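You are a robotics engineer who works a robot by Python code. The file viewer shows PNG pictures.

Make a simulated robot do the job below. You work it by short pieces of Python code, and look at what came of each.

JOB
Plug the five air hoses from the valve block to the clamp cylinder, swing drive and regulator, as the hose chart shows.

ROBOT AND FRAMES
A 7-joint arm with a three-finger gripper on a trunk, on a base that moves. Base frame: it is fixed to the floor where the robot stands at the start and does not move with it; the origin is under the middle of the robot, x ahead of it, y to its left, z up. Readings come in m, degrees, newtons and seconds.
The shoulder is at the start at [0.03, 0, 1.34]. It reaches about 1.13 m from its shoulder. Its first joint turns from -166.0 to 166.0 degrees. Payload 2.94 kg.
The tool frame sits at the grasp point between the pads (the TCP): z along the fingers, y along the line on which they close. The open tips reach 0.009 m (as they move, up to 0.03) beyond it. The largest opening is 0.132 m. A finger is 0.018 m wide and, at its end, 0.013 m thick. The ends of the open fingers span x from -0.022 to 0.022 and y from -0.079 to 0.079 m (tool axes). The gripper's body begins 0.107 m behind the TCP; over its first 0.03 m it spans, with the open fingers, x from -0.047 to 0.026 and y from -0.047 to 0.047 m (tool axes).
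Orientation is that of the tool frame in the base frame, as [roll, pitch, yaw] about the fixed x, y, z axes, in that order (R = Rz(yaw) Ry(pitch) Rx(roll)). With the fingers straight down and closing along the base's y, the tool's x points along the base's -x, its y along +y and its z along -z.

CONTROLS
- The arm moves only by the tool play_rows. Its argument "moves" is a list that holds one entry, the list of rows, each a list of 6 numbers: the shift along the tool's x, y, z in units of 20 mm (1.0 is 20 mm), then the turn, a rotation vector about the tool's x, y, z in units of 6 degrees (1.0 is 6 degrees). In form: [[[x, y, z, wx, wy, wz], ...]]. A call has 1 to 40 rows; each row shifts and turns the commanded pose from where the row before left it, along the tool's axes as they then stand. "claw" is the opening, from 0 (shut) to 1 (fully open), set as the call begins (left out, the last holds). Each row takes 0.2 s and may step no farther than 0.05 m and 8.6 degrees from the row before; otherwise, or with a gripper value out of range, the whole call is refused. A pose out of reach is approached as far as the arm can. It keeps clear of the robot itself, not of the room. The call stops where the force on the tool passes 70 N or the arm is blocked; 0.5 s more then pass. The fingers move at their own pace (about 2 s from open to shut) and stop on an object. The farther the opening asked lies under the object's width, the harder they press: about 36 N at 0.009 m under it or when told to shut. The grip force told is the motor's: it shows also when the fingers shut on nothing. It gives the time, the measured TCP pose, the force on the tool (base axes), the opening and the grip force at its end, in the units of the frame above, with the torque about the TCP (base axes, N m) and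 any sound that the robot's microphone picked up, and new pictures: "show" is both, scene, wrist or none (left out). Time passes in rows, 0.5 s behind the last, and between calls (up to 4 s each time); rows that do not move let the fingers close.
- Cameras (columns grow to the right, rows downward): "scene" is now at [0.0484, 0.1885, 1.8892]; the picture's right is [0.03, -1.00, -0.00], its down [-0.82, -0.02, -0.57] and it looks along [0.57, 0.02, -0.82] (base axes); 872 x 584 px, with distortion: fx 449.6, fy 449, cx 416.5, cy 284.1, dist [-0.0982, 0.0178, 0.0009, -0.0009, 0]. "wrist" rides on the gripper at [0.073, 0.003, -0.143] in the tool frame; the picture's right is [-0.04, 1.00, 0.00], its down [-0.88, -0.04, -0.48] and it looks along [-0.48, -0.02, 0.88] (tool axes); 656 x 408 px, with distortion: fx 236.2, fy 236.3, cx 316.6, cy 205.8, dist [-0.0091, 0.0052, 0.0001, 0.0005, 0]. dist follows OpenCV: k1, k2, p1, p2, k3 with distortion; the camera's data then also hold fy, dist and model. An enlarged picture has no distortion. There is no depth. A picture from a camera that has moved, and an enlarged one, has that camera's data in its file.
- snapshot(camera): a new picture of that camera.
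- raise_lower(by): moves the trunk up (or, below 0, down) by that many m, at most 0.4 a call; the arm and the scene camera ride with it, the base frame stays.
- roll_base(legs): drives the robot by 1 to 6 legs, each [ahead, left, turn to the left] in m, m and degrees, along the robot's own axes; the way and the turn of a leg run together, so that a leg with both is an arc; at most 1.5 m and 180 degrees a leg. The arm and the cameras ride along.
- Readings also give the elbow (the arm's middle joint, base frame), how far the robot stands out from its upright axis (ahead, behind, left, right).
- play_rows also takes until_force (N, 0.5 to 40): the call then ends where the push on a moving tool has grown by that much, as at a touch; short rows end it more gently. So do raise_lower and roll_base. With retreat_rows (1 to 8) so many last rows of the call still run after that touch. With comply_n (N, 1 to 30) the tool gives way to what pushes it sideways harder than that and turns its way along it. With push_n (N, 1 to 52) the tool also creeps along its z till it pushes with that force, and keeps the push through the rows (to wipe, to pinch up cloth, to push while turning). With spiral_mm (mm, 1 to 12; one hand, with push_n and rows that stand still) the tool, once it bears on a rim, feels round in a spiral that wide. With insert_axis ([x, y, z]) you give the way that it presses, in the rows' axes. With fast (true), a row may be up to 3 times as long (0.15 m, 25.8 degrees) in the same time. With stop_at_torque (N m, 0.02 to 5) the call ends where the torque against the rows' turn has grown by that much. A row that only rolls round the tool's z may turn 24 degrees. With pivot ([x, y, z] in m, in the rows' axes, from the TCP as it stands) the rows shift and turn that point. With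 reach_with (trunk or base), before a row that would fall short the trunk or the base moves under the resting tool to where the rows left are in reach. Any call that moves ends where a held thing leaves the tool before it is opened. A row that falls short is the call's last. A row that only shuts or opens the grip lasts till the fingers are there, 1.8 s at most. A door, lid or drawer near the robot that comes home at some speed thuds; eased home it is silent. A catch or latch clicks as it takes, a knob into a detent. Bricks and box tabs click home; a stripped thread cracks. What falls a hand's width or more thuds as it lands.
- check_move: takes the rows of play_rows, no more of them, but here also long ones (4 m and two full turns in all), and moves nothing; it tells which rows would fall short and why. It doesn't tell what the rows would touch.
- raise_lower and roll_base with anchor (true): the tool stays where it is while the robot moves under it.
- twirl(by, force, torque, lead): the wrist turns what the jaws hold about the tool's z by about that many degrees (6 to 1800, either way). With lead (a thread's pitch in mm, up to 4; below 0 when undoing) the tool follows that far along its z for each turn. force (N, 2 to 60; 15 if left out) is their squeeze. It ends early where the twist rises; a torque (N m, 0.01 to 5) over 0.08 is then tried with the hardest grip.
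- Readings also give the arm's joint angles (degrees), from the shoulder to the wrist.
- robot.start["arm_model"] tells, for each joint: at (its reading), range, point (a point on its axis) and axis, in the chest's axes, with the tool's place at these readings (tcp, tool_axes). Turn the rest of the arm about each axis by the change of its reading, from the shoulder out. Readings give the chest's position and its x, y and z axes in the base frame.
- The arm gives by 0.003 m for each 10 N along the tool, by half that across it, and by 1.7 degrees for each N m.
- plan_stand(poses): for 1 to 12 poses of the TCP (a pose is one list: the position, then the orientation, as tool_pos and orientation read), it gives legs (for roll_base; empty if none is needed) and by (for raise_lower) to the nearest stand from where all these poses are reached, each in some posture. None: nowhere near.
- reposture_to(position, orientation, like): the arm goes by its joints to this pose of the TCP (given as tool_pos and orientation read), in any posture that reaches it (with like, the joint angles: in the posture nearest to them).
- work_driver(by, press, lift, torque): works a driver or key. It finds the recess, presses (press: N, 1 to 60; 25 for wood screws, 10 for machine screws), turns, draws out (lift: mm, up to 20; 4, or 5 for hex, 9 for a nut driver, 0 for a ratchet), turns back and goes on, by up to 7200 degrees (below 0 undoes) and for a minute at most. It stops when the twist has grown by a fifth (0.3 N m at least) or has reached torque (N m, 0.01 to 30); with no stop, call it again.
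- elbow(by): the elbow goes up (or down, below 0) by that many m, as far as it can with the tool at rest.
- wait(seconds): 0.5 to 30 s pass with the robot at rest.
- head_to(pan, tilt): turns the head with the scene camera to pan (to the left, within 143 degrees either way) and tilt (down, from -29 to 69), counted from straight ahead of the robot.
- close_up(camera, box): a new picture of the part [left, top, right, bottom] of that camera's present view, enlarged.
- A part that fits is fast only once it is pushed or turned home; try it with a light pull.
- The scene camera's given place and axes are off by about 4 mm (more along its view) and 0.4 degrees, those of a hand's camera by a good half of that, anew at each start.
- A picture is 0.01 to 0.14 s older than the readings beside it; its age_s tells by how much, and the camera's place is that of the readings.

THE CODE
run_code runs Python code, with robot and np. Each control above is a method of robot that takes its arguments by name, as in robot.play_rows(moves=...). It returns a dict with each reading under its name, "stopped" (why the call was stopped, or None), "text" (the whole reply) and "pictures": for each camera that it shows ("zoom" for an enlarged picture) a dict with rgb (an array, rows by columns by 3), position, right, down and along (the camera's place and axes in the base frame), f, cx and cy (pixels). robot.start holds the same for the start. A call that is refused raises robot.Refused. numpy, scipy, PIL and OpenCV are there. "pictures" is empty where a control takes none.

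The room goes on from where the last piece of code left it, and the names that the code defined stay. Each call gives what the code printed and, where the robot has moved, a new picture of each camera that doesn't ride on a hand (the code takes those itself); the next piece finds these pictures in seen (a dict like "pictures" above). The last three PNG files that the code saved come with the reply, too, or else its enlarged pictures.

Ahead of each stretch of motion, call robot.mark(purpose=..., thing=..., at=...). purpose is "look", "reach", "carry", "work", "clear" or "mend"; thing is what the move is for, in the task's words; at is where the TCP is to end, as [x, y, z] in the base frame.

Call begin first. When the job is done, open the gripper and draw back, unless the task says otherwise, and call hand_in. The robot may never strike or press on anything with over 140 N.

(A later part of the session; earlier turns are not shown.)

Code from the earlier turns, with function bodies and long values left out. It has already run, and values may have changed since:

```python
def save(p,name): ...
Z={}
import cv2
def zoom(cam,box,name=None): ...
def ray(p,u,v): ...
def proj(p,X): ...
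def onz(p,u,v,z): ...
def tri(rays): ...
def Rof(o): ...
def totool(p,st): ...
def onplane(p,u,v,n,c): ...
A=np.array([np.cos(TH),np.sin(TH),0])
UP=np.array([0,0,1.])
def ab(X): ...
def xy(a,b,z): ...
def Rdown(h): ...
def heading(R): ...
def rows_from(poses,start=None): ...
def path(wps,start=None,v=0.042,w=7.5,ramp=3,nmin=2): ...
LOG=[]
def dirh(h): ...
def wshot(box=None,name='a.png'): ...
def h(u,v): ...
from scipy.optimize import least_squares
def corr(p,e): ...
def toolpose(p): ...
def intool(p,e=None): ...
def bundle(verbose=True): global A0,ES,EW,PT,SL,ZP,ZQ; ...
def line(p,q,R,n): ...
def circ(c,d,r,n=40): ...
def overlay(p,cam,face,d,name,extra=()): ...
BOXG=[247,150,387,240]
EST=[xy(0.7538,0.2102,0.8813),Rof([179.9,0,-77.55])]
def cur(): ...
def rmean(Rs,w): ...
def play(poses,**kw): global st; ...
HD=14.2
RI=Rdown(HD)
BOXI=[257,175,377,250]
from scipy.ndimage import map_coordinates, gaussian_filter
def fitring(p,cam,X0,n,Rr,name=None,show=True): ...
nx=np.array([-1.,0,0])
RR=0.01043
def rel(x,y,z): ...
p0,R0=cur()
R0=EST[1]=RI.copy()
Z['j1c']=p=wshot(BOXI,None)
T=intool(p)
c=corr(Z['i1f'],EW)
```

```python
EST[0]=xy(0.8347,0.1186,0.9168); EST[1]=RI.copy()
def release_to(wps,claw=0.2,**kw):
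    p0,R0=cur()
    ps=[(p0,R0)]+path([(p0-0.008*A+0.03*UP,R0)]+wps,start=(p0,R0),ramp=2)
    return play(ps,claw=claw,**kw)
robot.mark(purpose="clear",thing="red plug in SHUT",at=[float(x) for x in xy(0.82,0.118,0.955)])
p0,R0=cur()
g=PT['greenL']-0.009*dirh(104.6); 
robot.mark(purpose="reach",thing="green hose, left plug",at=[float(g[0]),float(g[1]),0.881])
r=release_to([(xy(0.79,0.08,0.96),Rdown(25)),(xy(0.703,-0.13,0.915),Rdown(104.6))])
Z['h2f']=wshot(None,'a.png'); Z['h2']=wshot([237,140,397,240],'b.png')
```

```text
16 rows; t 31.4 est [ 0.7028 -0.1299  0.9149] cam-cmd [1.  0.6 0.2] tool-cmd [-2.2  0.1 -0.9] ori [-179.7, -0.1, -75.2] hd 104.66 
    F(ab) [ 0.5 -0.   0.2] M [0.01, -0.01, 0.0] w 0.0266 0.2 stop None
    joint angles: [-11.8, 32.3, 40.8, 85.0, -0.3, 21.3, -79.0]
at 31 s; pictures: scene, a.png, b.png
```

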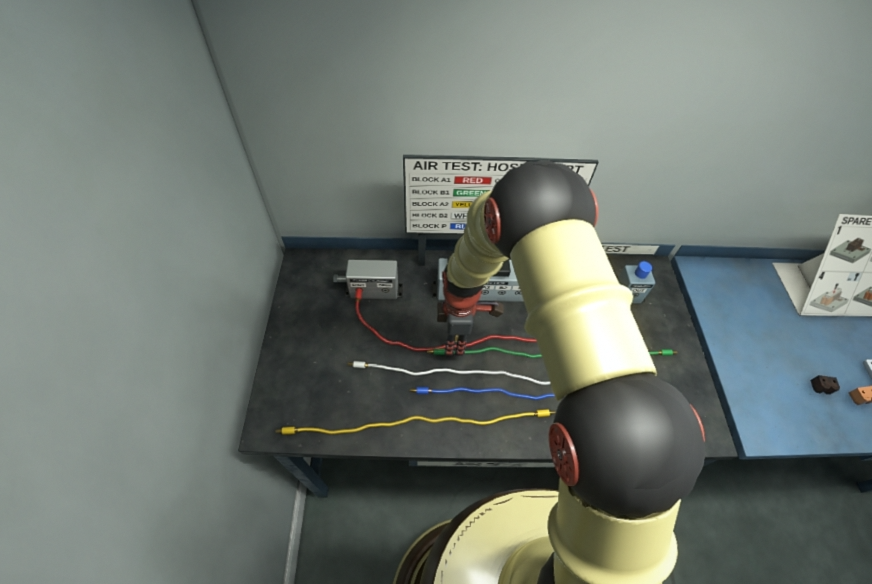

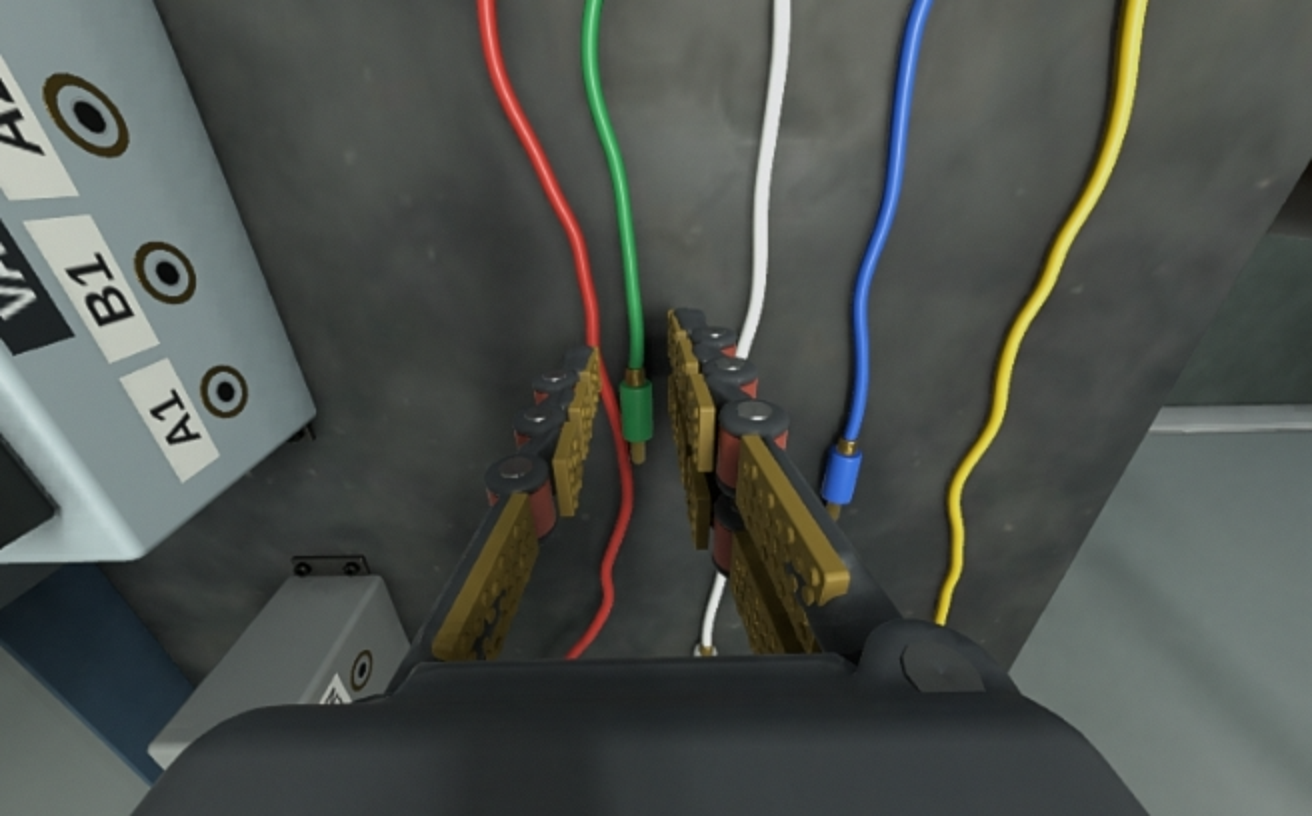

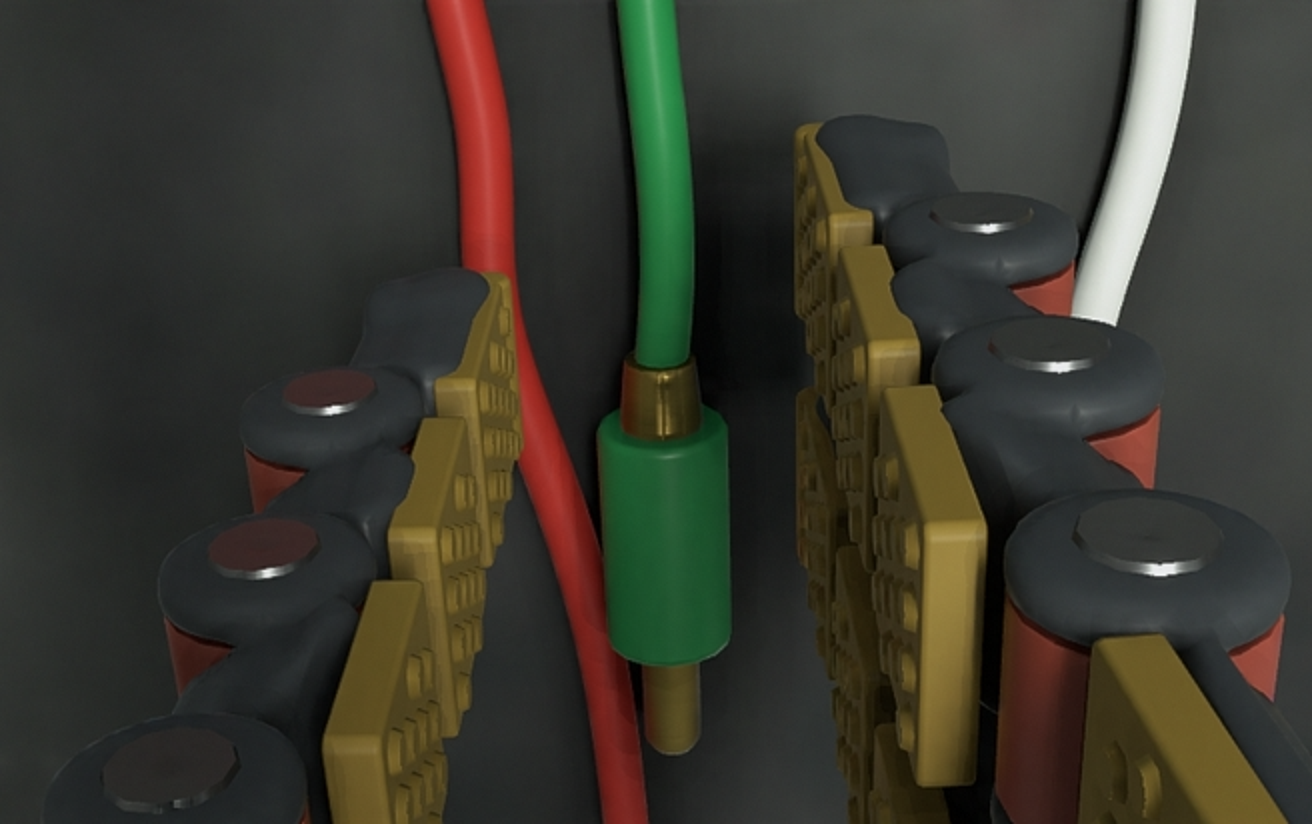

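```python
def withpose(p,pose=None):
    t,R=pose if pose is not None else cur(); T=intool(p); q=dict(T); q['position']=t+R@T['position']
    for k in ('right','down','along'): q[k]=R@T[k]
    return q
c=withpose(Z['h2f']); c2=withpose(Z['h2'])
print('red'); 
for q in [(487,5),(495,60),(520,120),(550,185),(575,235),(587,280),(592,330),(612,410),(624,460),(626,500)]: print(ab(onz(c,*h(*q),0.854)))
print('green')
for q in [(593,5),(592,60),(603,120),(620,185),(628,235),(632,280),(636,330)]: print(ab(onz(c,*h(*q),0.855)))
for q in [(673,738),(670,637),(662,432)]: print('plug',ab(onz(c2,*h(*q),0.8587)))
for k,q in {'A2':(88,117),'B1':(166,273),'A1':(224,391)}.items():
    u,v=h(*q); pz=wshot([max(u-40,0),v-25,max(u-40,0)+80,v+25],None); cz=withpose(pz)
    X=fitring(pz,cz,onplane(c,u,v,A,0.8627),dirh(HD),RR,show=False); print(k,ab(X),ab(onplane(c,u,v,A,0.8627)))
```

```text
red
[ 0.7491 -0.2478  0.854 ]
[ 0.7489 -0.233   0.854 ]
[ 0.7427 -0.2149  0.854 ]
[ 0.7341 -0.1931  0.854 ]
[ 0.726  -0.1744  0.854 ]
[ 0.7224 -0.1562  0.854 ]
[ 0.7218 -0.134   0.854 ]
[ 0.7149 -0.093   0.854 ]
[ 0.7101 -0.0634  0.854 ]
[ 0.71   -0.0369  0.854 ]
green
[ 0.7137 -0.2466  0.855 ]
[ 0.715  -0.2318  0.855 ]
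[ 0.7122 -0.214   0.855 ]
[ 0.7069 -0.1924  0.855 ]
[ 0.7044 -0.174   0.855 ]
[ 0.7033 -0.1559  0.855 ]
[ 0.7021 -0.1338  0.855 ]
plug [ 0.7025 -0.0663  0.8587]
plug [ 0.7026 -0.081   0.8587]
plug [ 0.7028 -0.1083  0.8587]
A2 [ 0.8604 -0.2165  0.8948] [ 0.8627 -0.2168  0.8929]
B1 [ 0.8604 -0.1717  0.8951] [ 0.8627 -0.1716  0.8932]
A1 [ 0.8607 -0.1269  0.8951] [ 0.8627 -0.1265  0.8934]
at 31 s; pictures: 082_zoom.png, 083_zoom.png, 084_zoom.png
```

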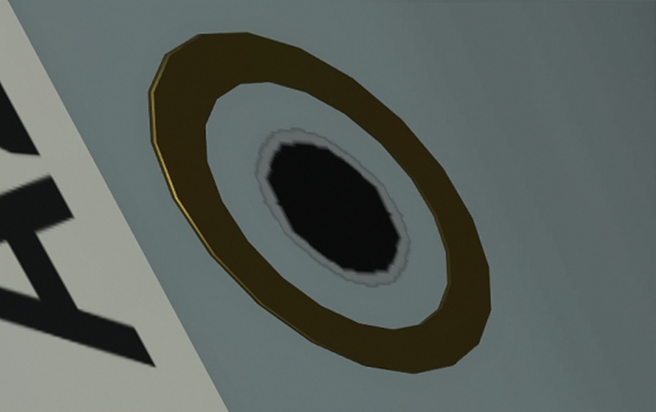

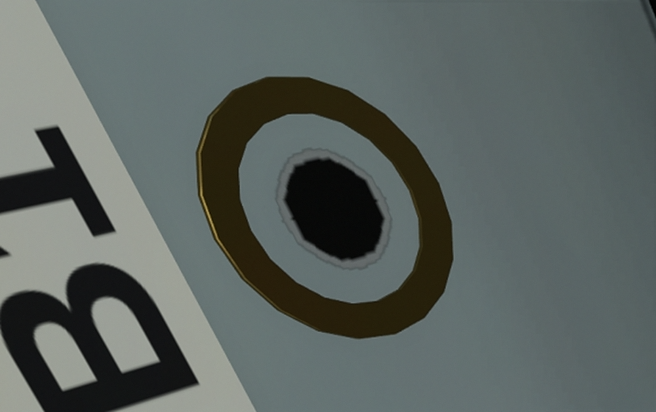

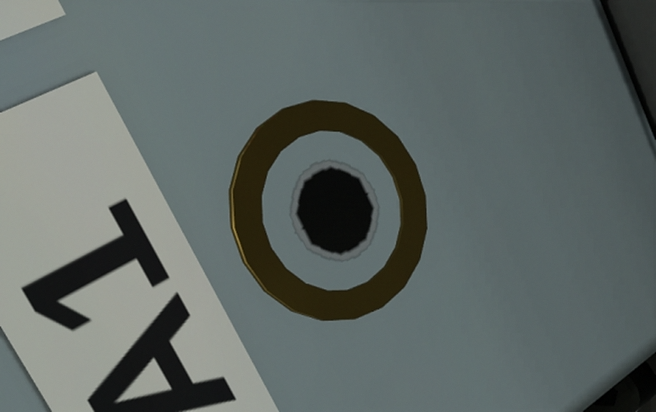

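```python
Rg=Rdown(104.2); ZG=0.8817
w1=xy(0.6926,-0.142,0.895); w2=xy(0.6926,-0.142,ZG)
r=play(path([(w1,Rg),(w2,Rg)],v=0.008,ramp=1),until_force=4)
if r['stopped'] is None:
    r=play(path([(xy(0.7015,-0.135,ZG),Rg),(xy(0.7027,-0.105,ZG),Rg)],v=0.012,ramp=2))
Z['g2f']=wshot(None,'a.png'); Z['g2']=p=wshot(BOXG,None)
overlay(p,intool(p),np.array([-0.0235,0,0.0230]),nx,'b.png')
```

```text
6 rows; t 33.6 est [ 0.6925 -0.142   0.8821] cam-cmd [0.2 0.1 1.6] tool-cmd [-0.9  0.1  1.3] ori [-179.8, 0.3, -75.7] hd 104.23 
    F(ab) [-0.1 -0.7  0.7] M [-0.03, -0.02, -0.01] w 0.0266 0.1 stop None
    joint angles: [-10.6, 34.8, 42.4, 84.2, 0.6, 18.2, -80.5]
6 rows; t 35.2 est [ 0.7026 -0.1047  0.8818] cam-cmd [0.8 2.3 0.9] tool-cmd [-1.4 -0.6 -0.1] ori [-180.0, 0.0, -75.7] hd 104.22 
    F(ab) [ 0.2 -1.  -0.6] M [-0.01, -0.01, 0.02] w 0.0266 0.0 stop None
    joint angles: [-14.3, 36.6, 41.0, 81.7, 0.2, 20.3, -76.3]
at 35 s; pictures: scene, a.png, b.png
```

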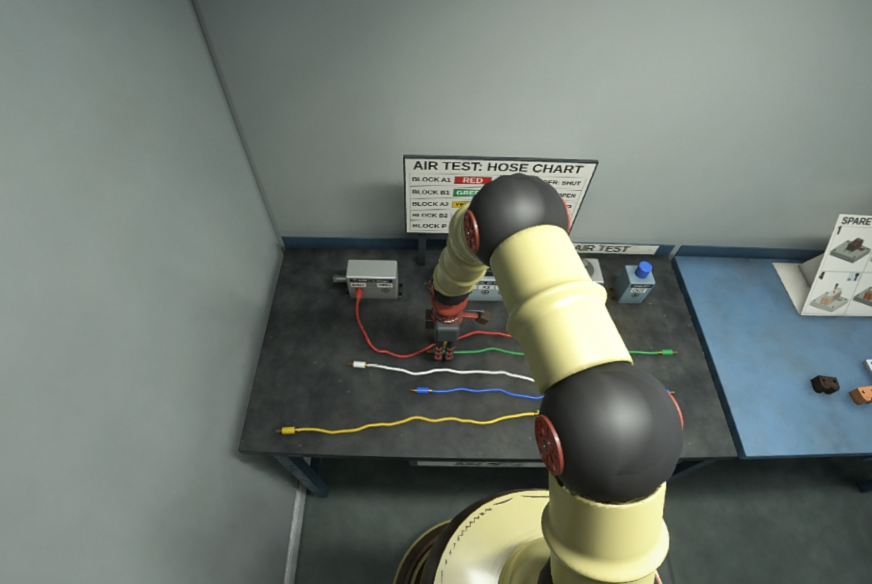

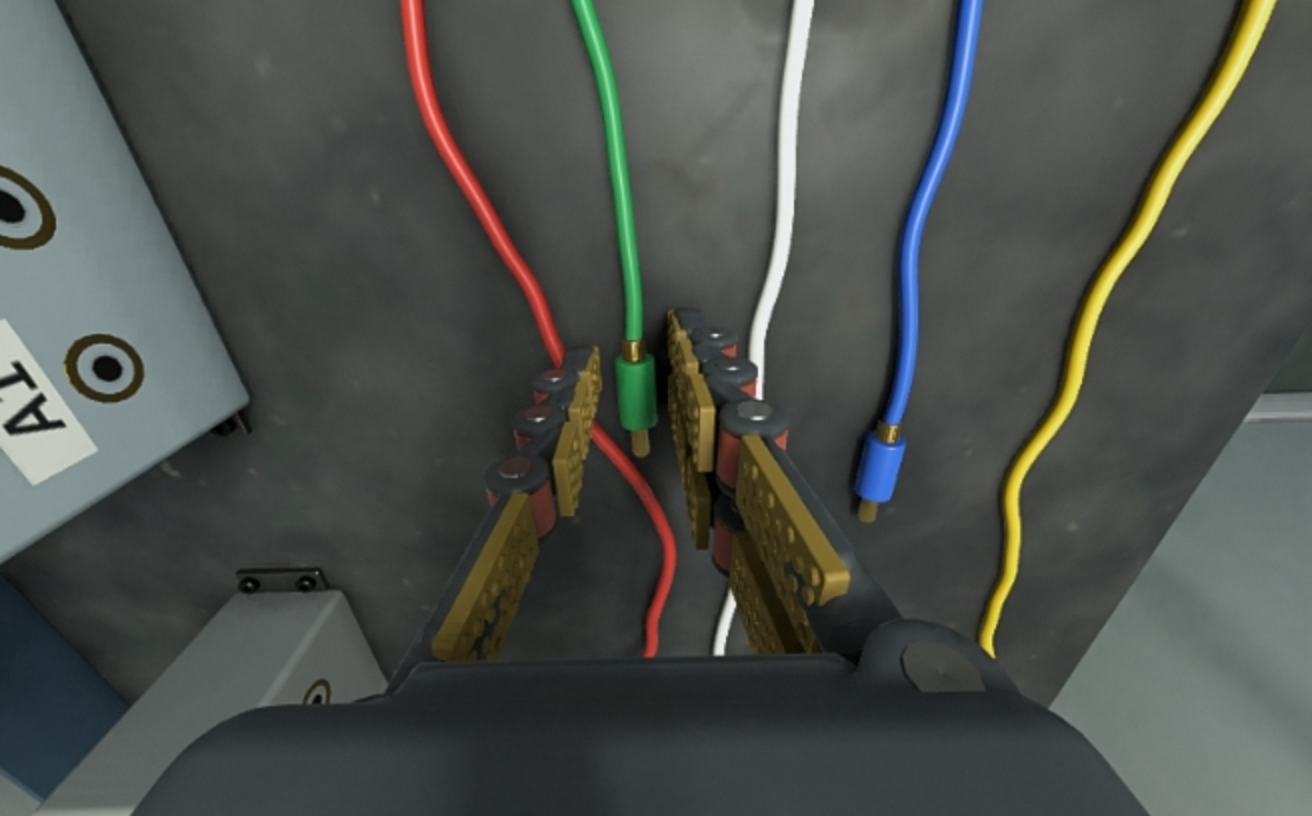

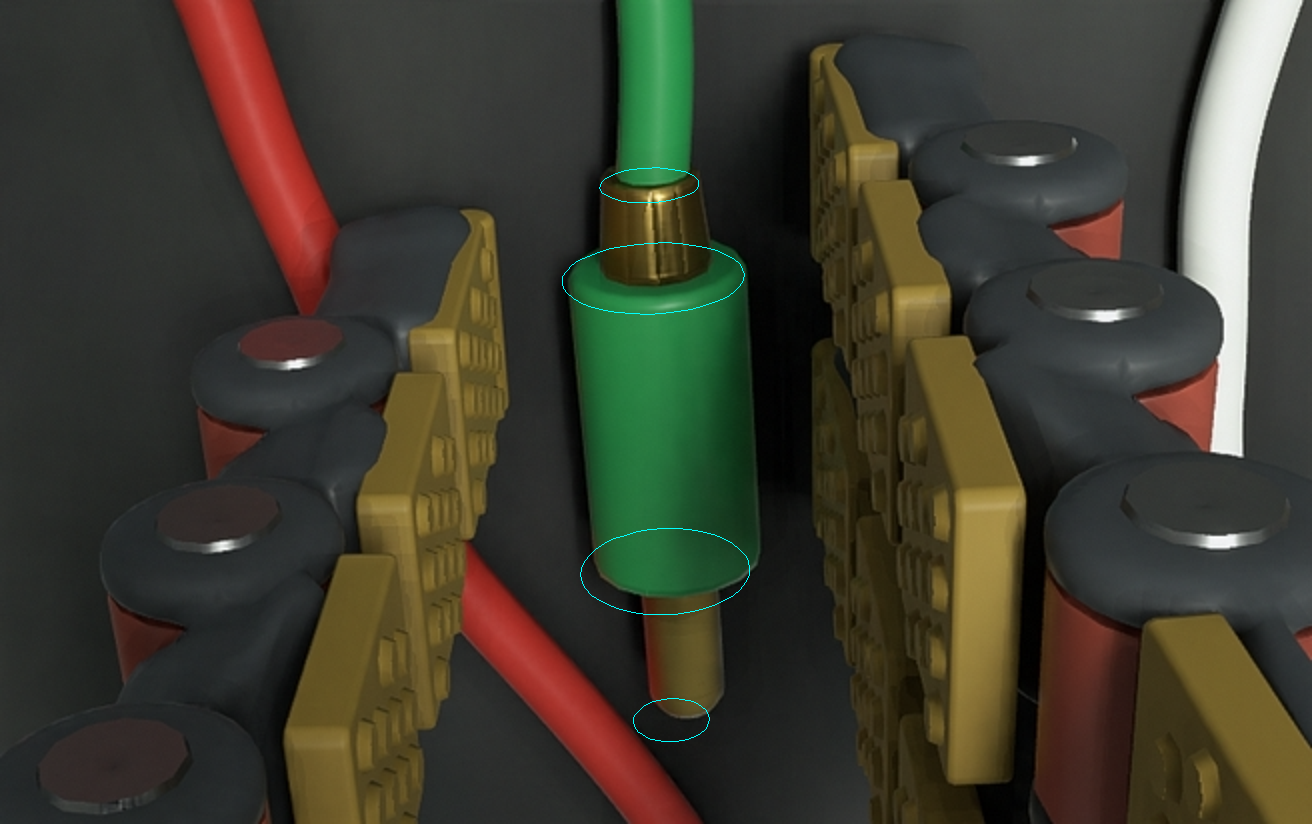

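```python
FEAT=np.array([[0.036,0.0031],[0.028,0.0048],[0.0003,0.0073],[-0.0155,0.0027]])
FCAL=np.zeros(4)
def plugedges(p,face,d,T=None,wd=0.0025):
    T=T or intool(p); im=gaussian_filter(p['rgb'].astype(float),(0.8,0.8,0)); im=np.sqrt(im); out=[]
    up=np.array([0,0,-1.]); side=np.cross(d,up)
    for s,hh in FEAT:
        t=np.linspace(-wd,wd,81); acc=0
        for o in (-0.0006,0,0.0006):
            L=proj(T,face-np.outer(s+t,d)+hh*up+o*side)
            acc=acc+np.stack([map_coordinates(im[...,k],[L[:,1],L[:,0]],order=1,mode='nearest') for k in range(3)],1)
        ch=acc/acc.sum(1,keepdims=True)
        g=np.linalg.norm(np.gradient(ch,axis=0),axis=1); i=np.argmax(g); lo,hi=max(i-6,0),i+7; w=g[lo:hi]**2
        out.append(face-(s+(t[lo:hi]*w).sum()/w.sum())*d+hh*up)
    return [ray(T,*proj(T,X)[0]) for X in out]
def plugxz(p,face,d=nx,wd=0.0022,cal=False):
    global FCAL
    face=np.array(face,float)
    for it in range(2):
        rs=plugedges(p,face,d,wd=wd if it==0 else 0.0012)
        def res(x): return np.array([(o[0]+e[0]*(x[1]-hh-o[2])/e[2])-(x[0]+s) for (o,e),(s,hh) in zip(rs,FEAT)])
        if cal: FCAL=res([face[0],face[2]]); print(FCAL); return
        s_=least_squares(lambda x:(res(x)-FCAL)*1e4,[face[0],face[2]],loss='soft_l1',x_scale=1e-3); face[[0,2]]=s_.x
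    print('plug face',face,'res(0.1mm)',s_.fun.round(1)); return face
plugxz(Z['g1c'],[-0.0224,0,0.0230],cal=True)
plugxz(Z['g1'],[-0.024,-0.0004,0.0230])
f=plugxz(Z['g2'],[-0.0225,0.0007,0.0240])
p0,R0=cur(); q=rel(0.0009,0.0005,0.0007)
r=play([(q,R0)]*4,claw=0.04)
Z['g2c']=p=wshot(BOXG,None); f=plugxz(p,[-0.0235,0,0.0235])
overlay(p,intool(p),f,nx,'b.png')
```

```text
[-0.0002  0.0002  0.      0.0003]
plug face [-0.024  -0.0004  0.0234] res(0.1mm) [ 0.1  0.  -0.4  0.3]
plug face [-0.0229  0.0007  0.0245] res(0.1mm) [ 0.7 -0.6 -0.9  0.7]
4 rows; t 36.1 est [ 0.702  -0.1058  0.8813] cam-cmd [-0.5 -0.3  0.1] tool-cmd [-0.1 -1.1  1.3] ori [179.9, 0.0, -75.7] hd 104.24 
    F(ab) [ 0.4 -0.3 -0.1] M [-0.03, 0.02, 0.0] w 0.0147 24.8 stop None
    mean force: [0.18, -0.15, 0.57] | joint angles: [-14.2, 36.7, 41.1, 81.8, 0.1, 20.2, -76.3]
plug face [-0.0235  0.      0.0212] res(0.1mm) [-0.1 -0.2  4.1 -0.9]
at 36 s; pictures: scene, b.png
```

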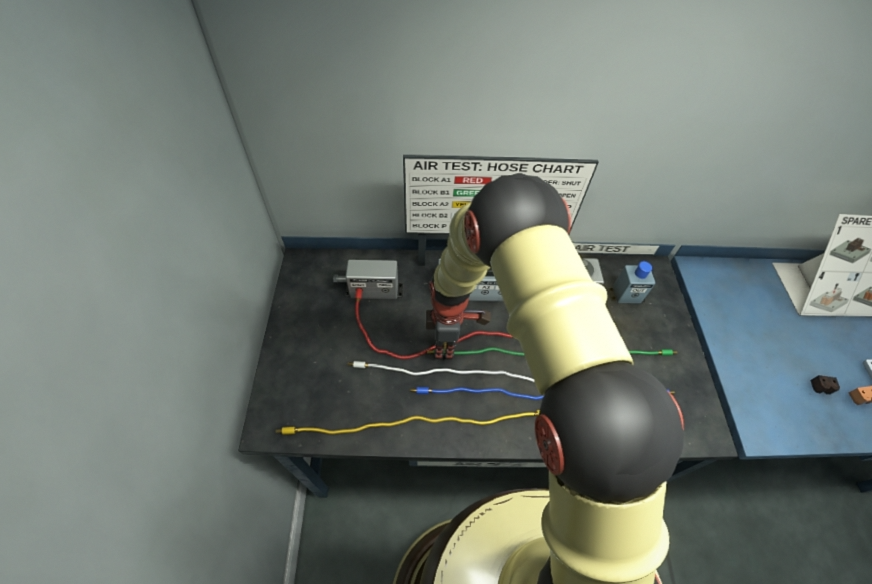

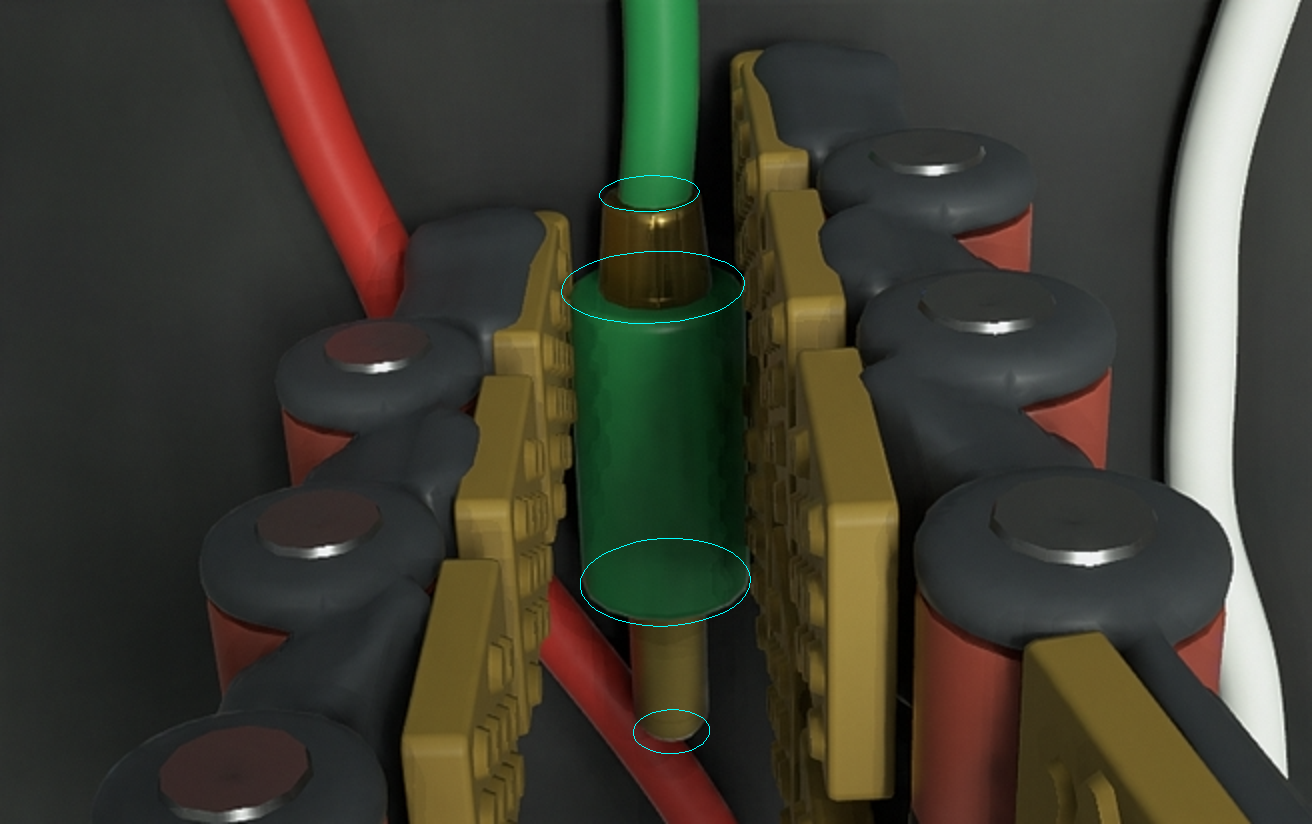

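```python
robot.mark(purpose="carry",thing="green hose plug to clamp cylinder OPEN",at=[float(x) for x in xy(0.838,0.0485,0.918)])
r=play(path([(xy(0.703,-0.095,0.91),Rdown(102)),(xy(0.755,0.01,0.922),Rdown(55)),(xy(0.8095,0.0485,0.918),RI)],v=0.03))
BOXJ=[247,158,387,250]
def measure(key,fx=-0.0235,px=-0.051):
    global FACE,PORTT
    Z[key+'f']=wshot(None,'a.png'); Z[key]=p=wshot(BOXJ,None); T=intool(p)
    FACE=plugxz(p,[fx,0,0.0235])
    pz=wshot([277,218,357,268],None); Tz=intool(pz)
    im=pz['rgb'].astype(float).sum(2); m=(gaussian_filter(im,1.5)<np.percentile(im,1)+25).astype(np.uint8)
    n,lab,stt,cen=cv2.connectedComponentsWithStats(m); pe=proj(Tz,np.array([px,0,0.023]))[0]
    ks=[k for k in range(1,n) if 1000<stt[k,4]<4500 and stt[k,2]>stt[k,3]]
    k=min(ks,key=lambda k:np.linalg.norm(cen[k]-pe)); X0=onplane(Tz,*cen[k],[1,0,0],px); print('hole',X0)
    PORTT=fitring(pz,Tz,X0,nx,RR)
    overlay(p,T,FACE,nx,'b.png',[circ(PORTT,nx,RR)])
    print('port-face',(PORTT-FACE)*1000,'port abs',ab(EST[0]+EST[1]@PORTT))
measure('i2',-0.0245)
```

```text
16 rows; t 39.9 est [0.81   0.0486 0.9184] cam-cmd [2.1 1.2 1.5] tool-cmd [ 1.5 -0.4  1.2] ori [179.7, 0.0, -165.9] hd 14.16 
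    F(ab) [-0.4 -0.2 -1.5] M [-0.01, 0.01, 0.01] w 0.0147 29.5 stop None
    joint angles: [-24.2, 50.6, 28.2, 61.6, 0.6, 39.0, 23.4]
plug face [-0.0228  0.      0.0194] res(0.1mm) [ 0.1 -0.6  8.1 -0.8]
hole [-0.051   0.0006  0.0242]
ring [-0.0498 -0.0002  0.0231] n 56 rms(0.1mm) 0.57
port-face [-26.9601  -0.1776   3.7542] port abs [0.8598 0.0486 0.8953]
at 40 s; pictures: scene, a.png, b.png
```

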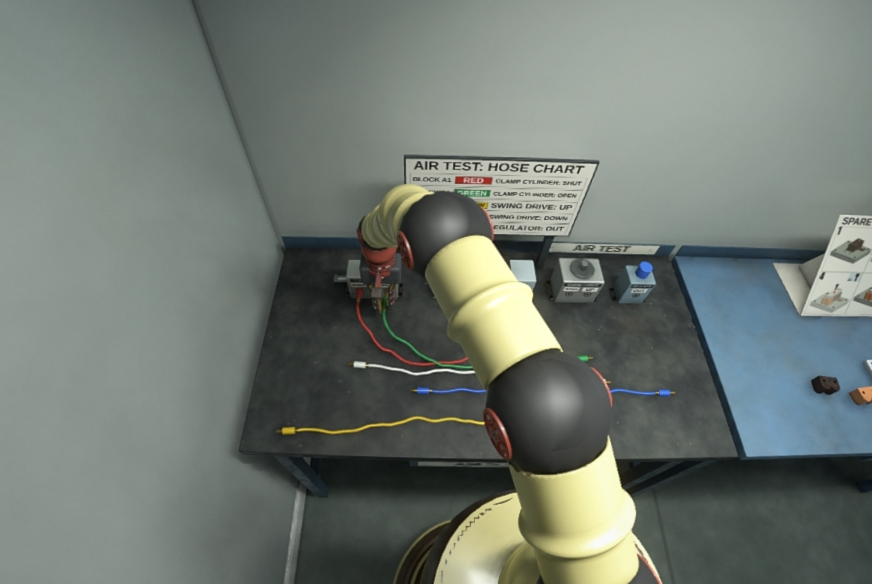

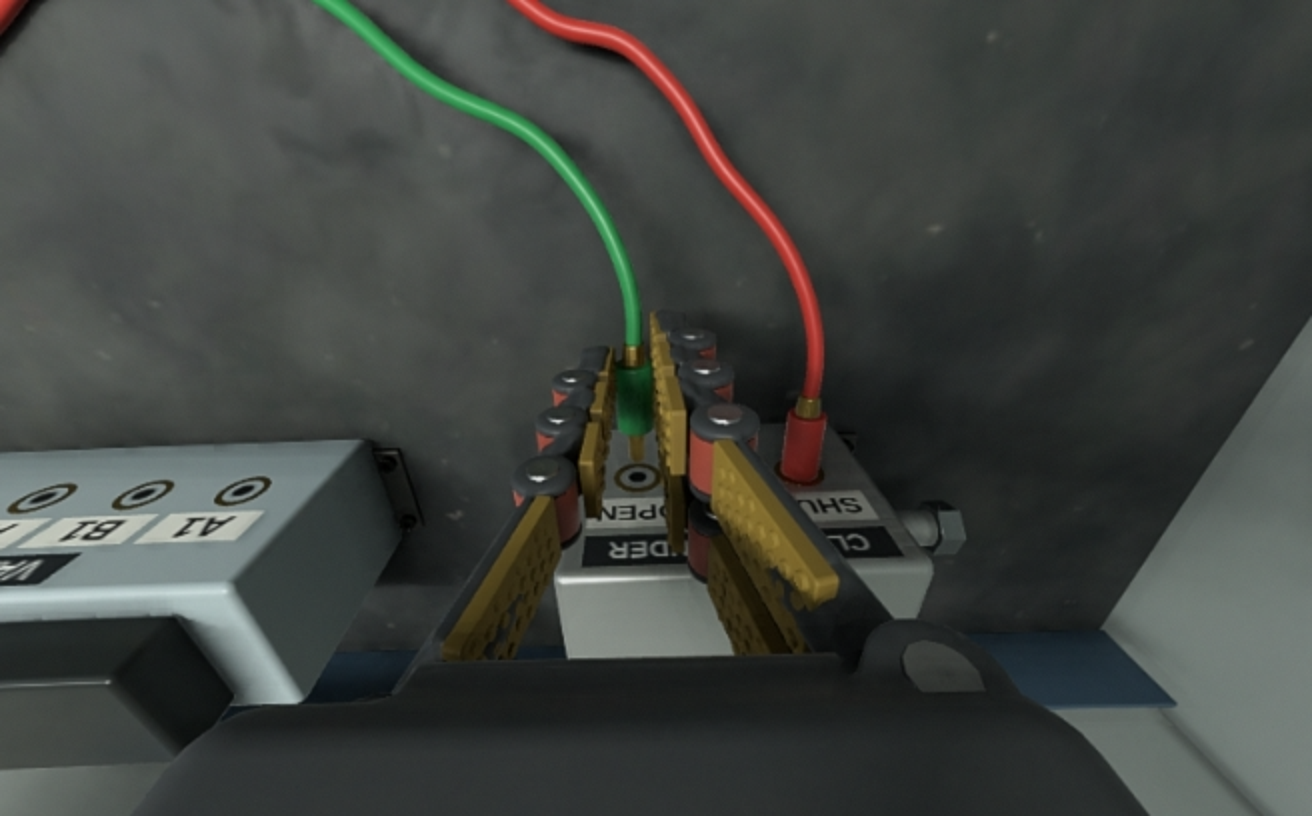

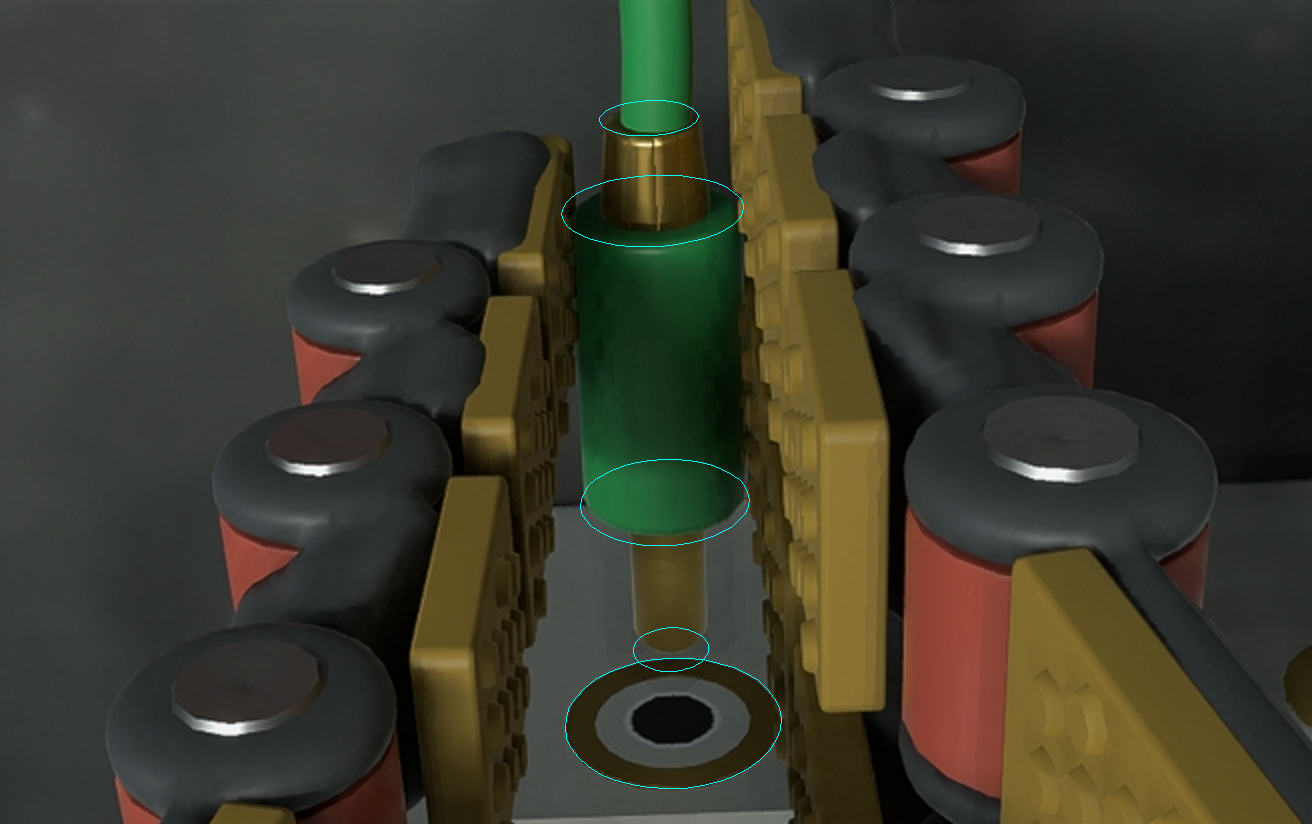

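```python
def insert(D,dy,dz,thing,key,F=30):
    global p0,R0
    p0,R0=cur(); R0=R0.copy(); RI_=RI.copy()
    robot.mark(purpose="work",thing=thing,at=[float(x) for x in rel(-D,dy,dz)])
    gap=D-0.016
    ps=[(rel(-gap*0.35,dy*0.7,dz*0.7),RI_),(rel(-gap*0.75,dy,dz),RI_)]+line(rel(-gap*0.75,dy,dz),rel(-D+0.003,dy,dz),RI_,7)+line(rel(-D+0.003,dy,dz),rel(-D-0.014,dy,dz),RI_,12)
    r=play(ps,until_force=F); went=(EST[0]-p0)@A
    print('went',round(went,4),'of',round(D,4))
    if 'snap' in r['text']: pull(r)
    Z[key]=p=wshot(BOXI,'b.png')
    return r
def pull(r):
    global p0,R0
    p0,R0=cur(); R0=EST[1]=RI.copy(); Fa=ab(r['wrist_force'])
    d=float(np.clip((7-Fa[0])/4000,0.002,0.005)); q=rel(d,0,-0.0005)
    r2=play(line(p0,q,R0,3)); EST[0]=q; EST[1]=RI.copy()
    return r2
r=insert(0.0255,0,-0.0003,"green hose plug into clamp cylinder OPEN, then a light pull",'j2')
```

```text
21 rows; t 44.3 est [0.8381 0.048  0.9175] cam-cmd [-10.7   0.7  -0.8] tool-cmd [-12.1  -2.2  -1.5] ori [-179.8, -1.7, -165.5] hd 14.33 
    F(ab) [-25.2   1.6   7.8] M [-0.03, 0.56, 0.08] w 0.0147 30.2 stop None
    joint angles: [-23.1, 57.3, 23.9, 54.4, 0.8, 45.9, 22.0] | heard: snap
went 0.0281 of 0.0255
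3 rows; t 45.1 est [0.8385 0.0474 0.9173] cam-cmd [ 6.5  0.5 -0.5] tool-cmd [ 4.3 -1.6 -1. ] ori [-179.8, -1.4, -165.5] hd 14.39 
    F(ab) [-16.8   5.6   1.7] M [-0.05, 0.52, 0.17] w 0.0147 30.0 stop None
    joint angles: [-23.1, 56.5, 24.3, 55.1, 0.9, 45.1, 21.8]
at 45 s; pictures: scene, b.png
```

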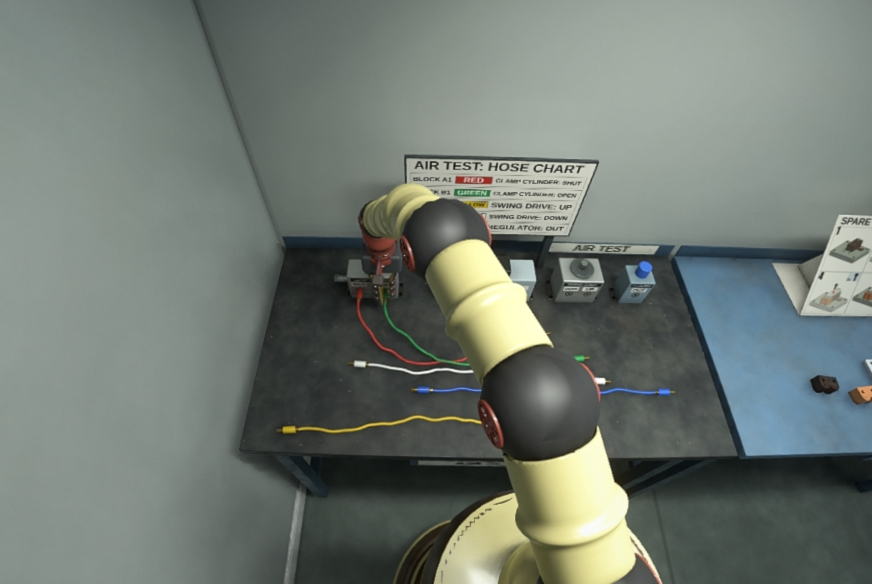

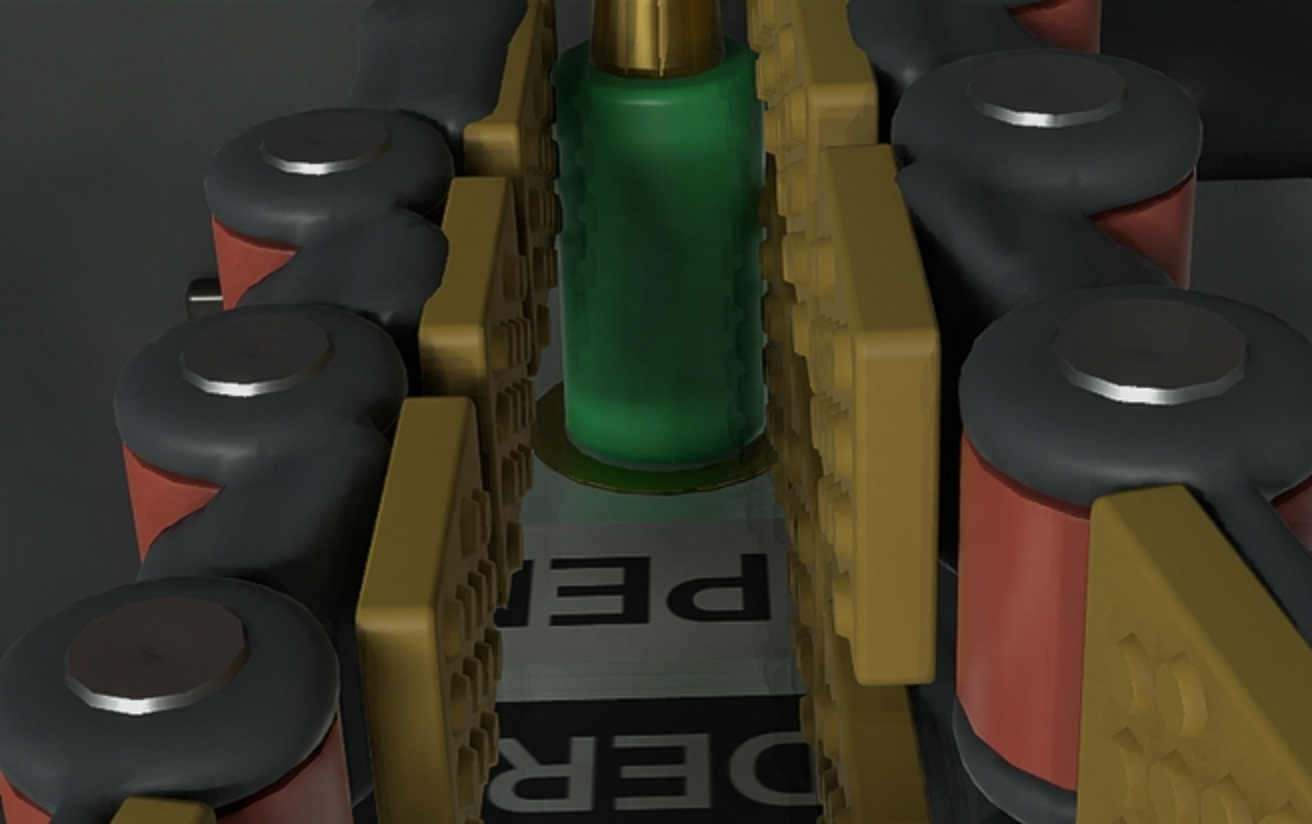

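```python
def pull(r,cmd):
    """cmd: where the commanded pose lies; draws back until about 7 N pull"""
    global p0,R0
    stopped=r['stopped'] is not None
    act=EST[0].copy(); EST[0]=act if stopped else cmd; EST[1]=RI.copy(); p0,R0=cur()
    d=0.0042 if stopped else (cmd-act)@A+0.0035
    q=rel(d,0,0); r2=play(line(p0,q,R0,3 if d<0.007 else 5)); EST[0]=q; EST[1]=RI.copy()
    return r2
EST[0]=xy(0.838,0.048,0.9178)
r=pull(LOG[-1],xy(0.8445,0.0486,0.919))
p=wshot(BOXI,'b.png')
```

```text
5 rows; t 46.2 est [0.8355 0.0483 0.9185] cam-cmd [ 4.4  0.8 -1.6] tool-cmd [ 2.3 -2.3 -1.8] ori [179.9, -0.3, -165.5] hd 14.27 
    F(ab) [ 5.1  5.  -5.3] M [0.08, 0.13, 0.19] w 0.0147 29.8 stop None
    joint angles: [-23.3, 54.3, 25.7, 57.4, 0.3, 42.3, 22.5]
at 46 s; pictures: scene, b.png
```

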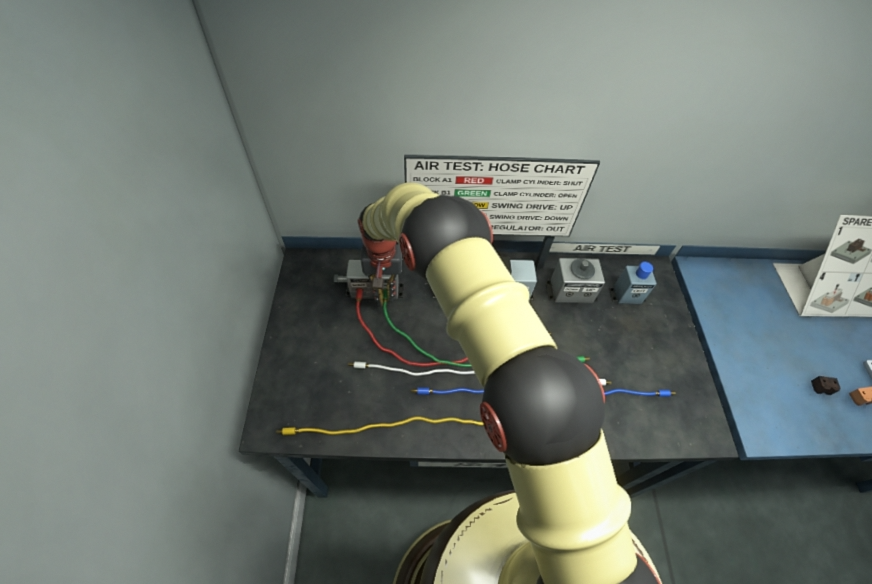

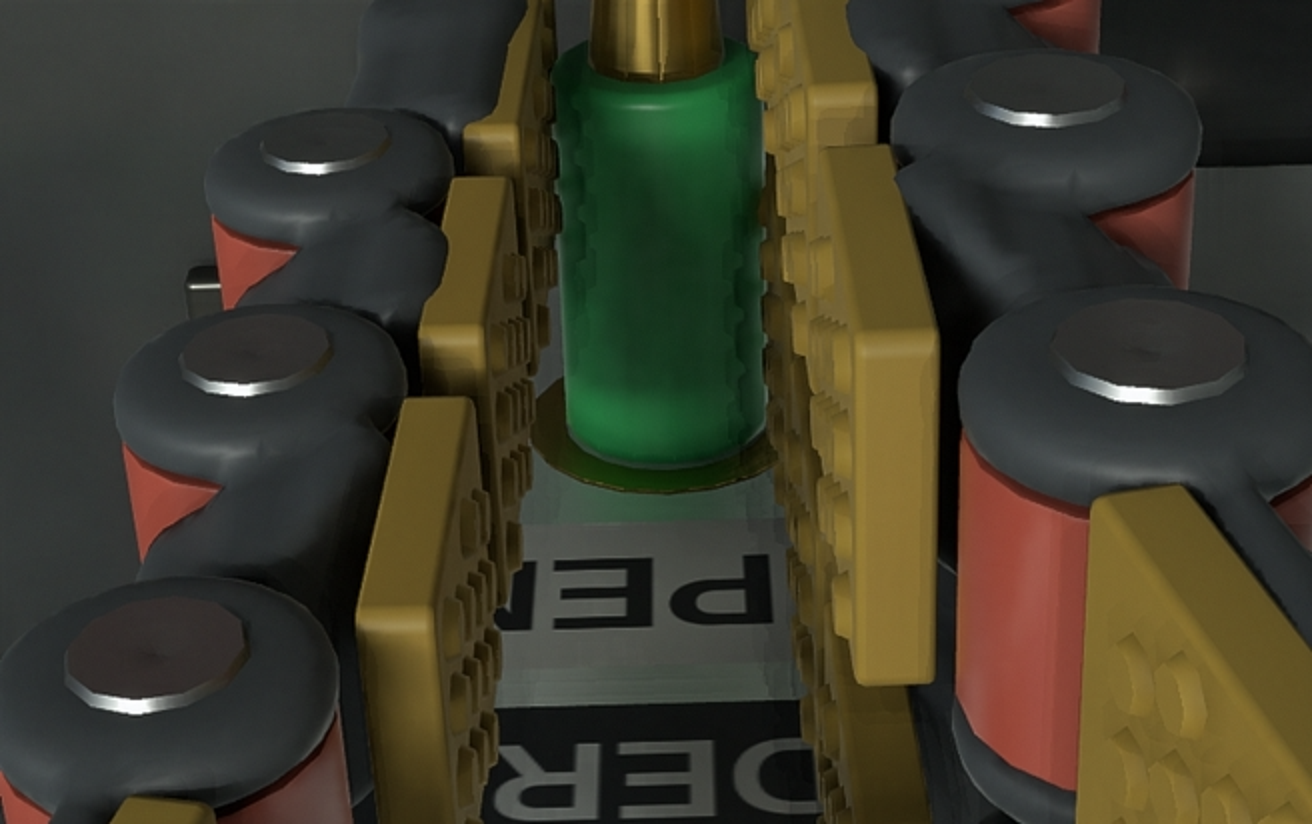

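```python
robot.mark(purpose="clear",thing="green plug in OPEN",at=[float(x) for x in xy(0.82,0.048,0.955)])
robot.mark(purpose="reach",thing="red hose, right plug",at=[float(x) for x in xy(0.755,-0.35,0.882)])
r=release_to([(xy(0.79,-0.01,0.965),Rdown(5)),(xy(0.76,-0.27,0.955),Rdown(-65)),(xy(0.755,-0.335,0.925),Rdown(-77))])
BOXH=[227,110,407,222]
Z['h3f']=wshot(None,'a.png'); Z['h3']=wshot(BOXH,'b.png')
```

```text
17 rows; t 52.0 est [ 0.755  -0.3347  0.925 ] cam-cmd [ 0.6  2.4 -0.3] tool-cmd [-0.6 -0.4  0.5] ori [-179.9, 0.1, 103.3] hd -76.92 
    F(ab) [-0.3 -0.   0.7] M [0.01, 0.02, 0.02] w 0.0265 0.0 stop None
    joint angles: [9.0, 36.5, 37.3, 78.5, -0.2, 27.5, 81.8]
at 52 s; pictures: scene, a.png, b.png
```

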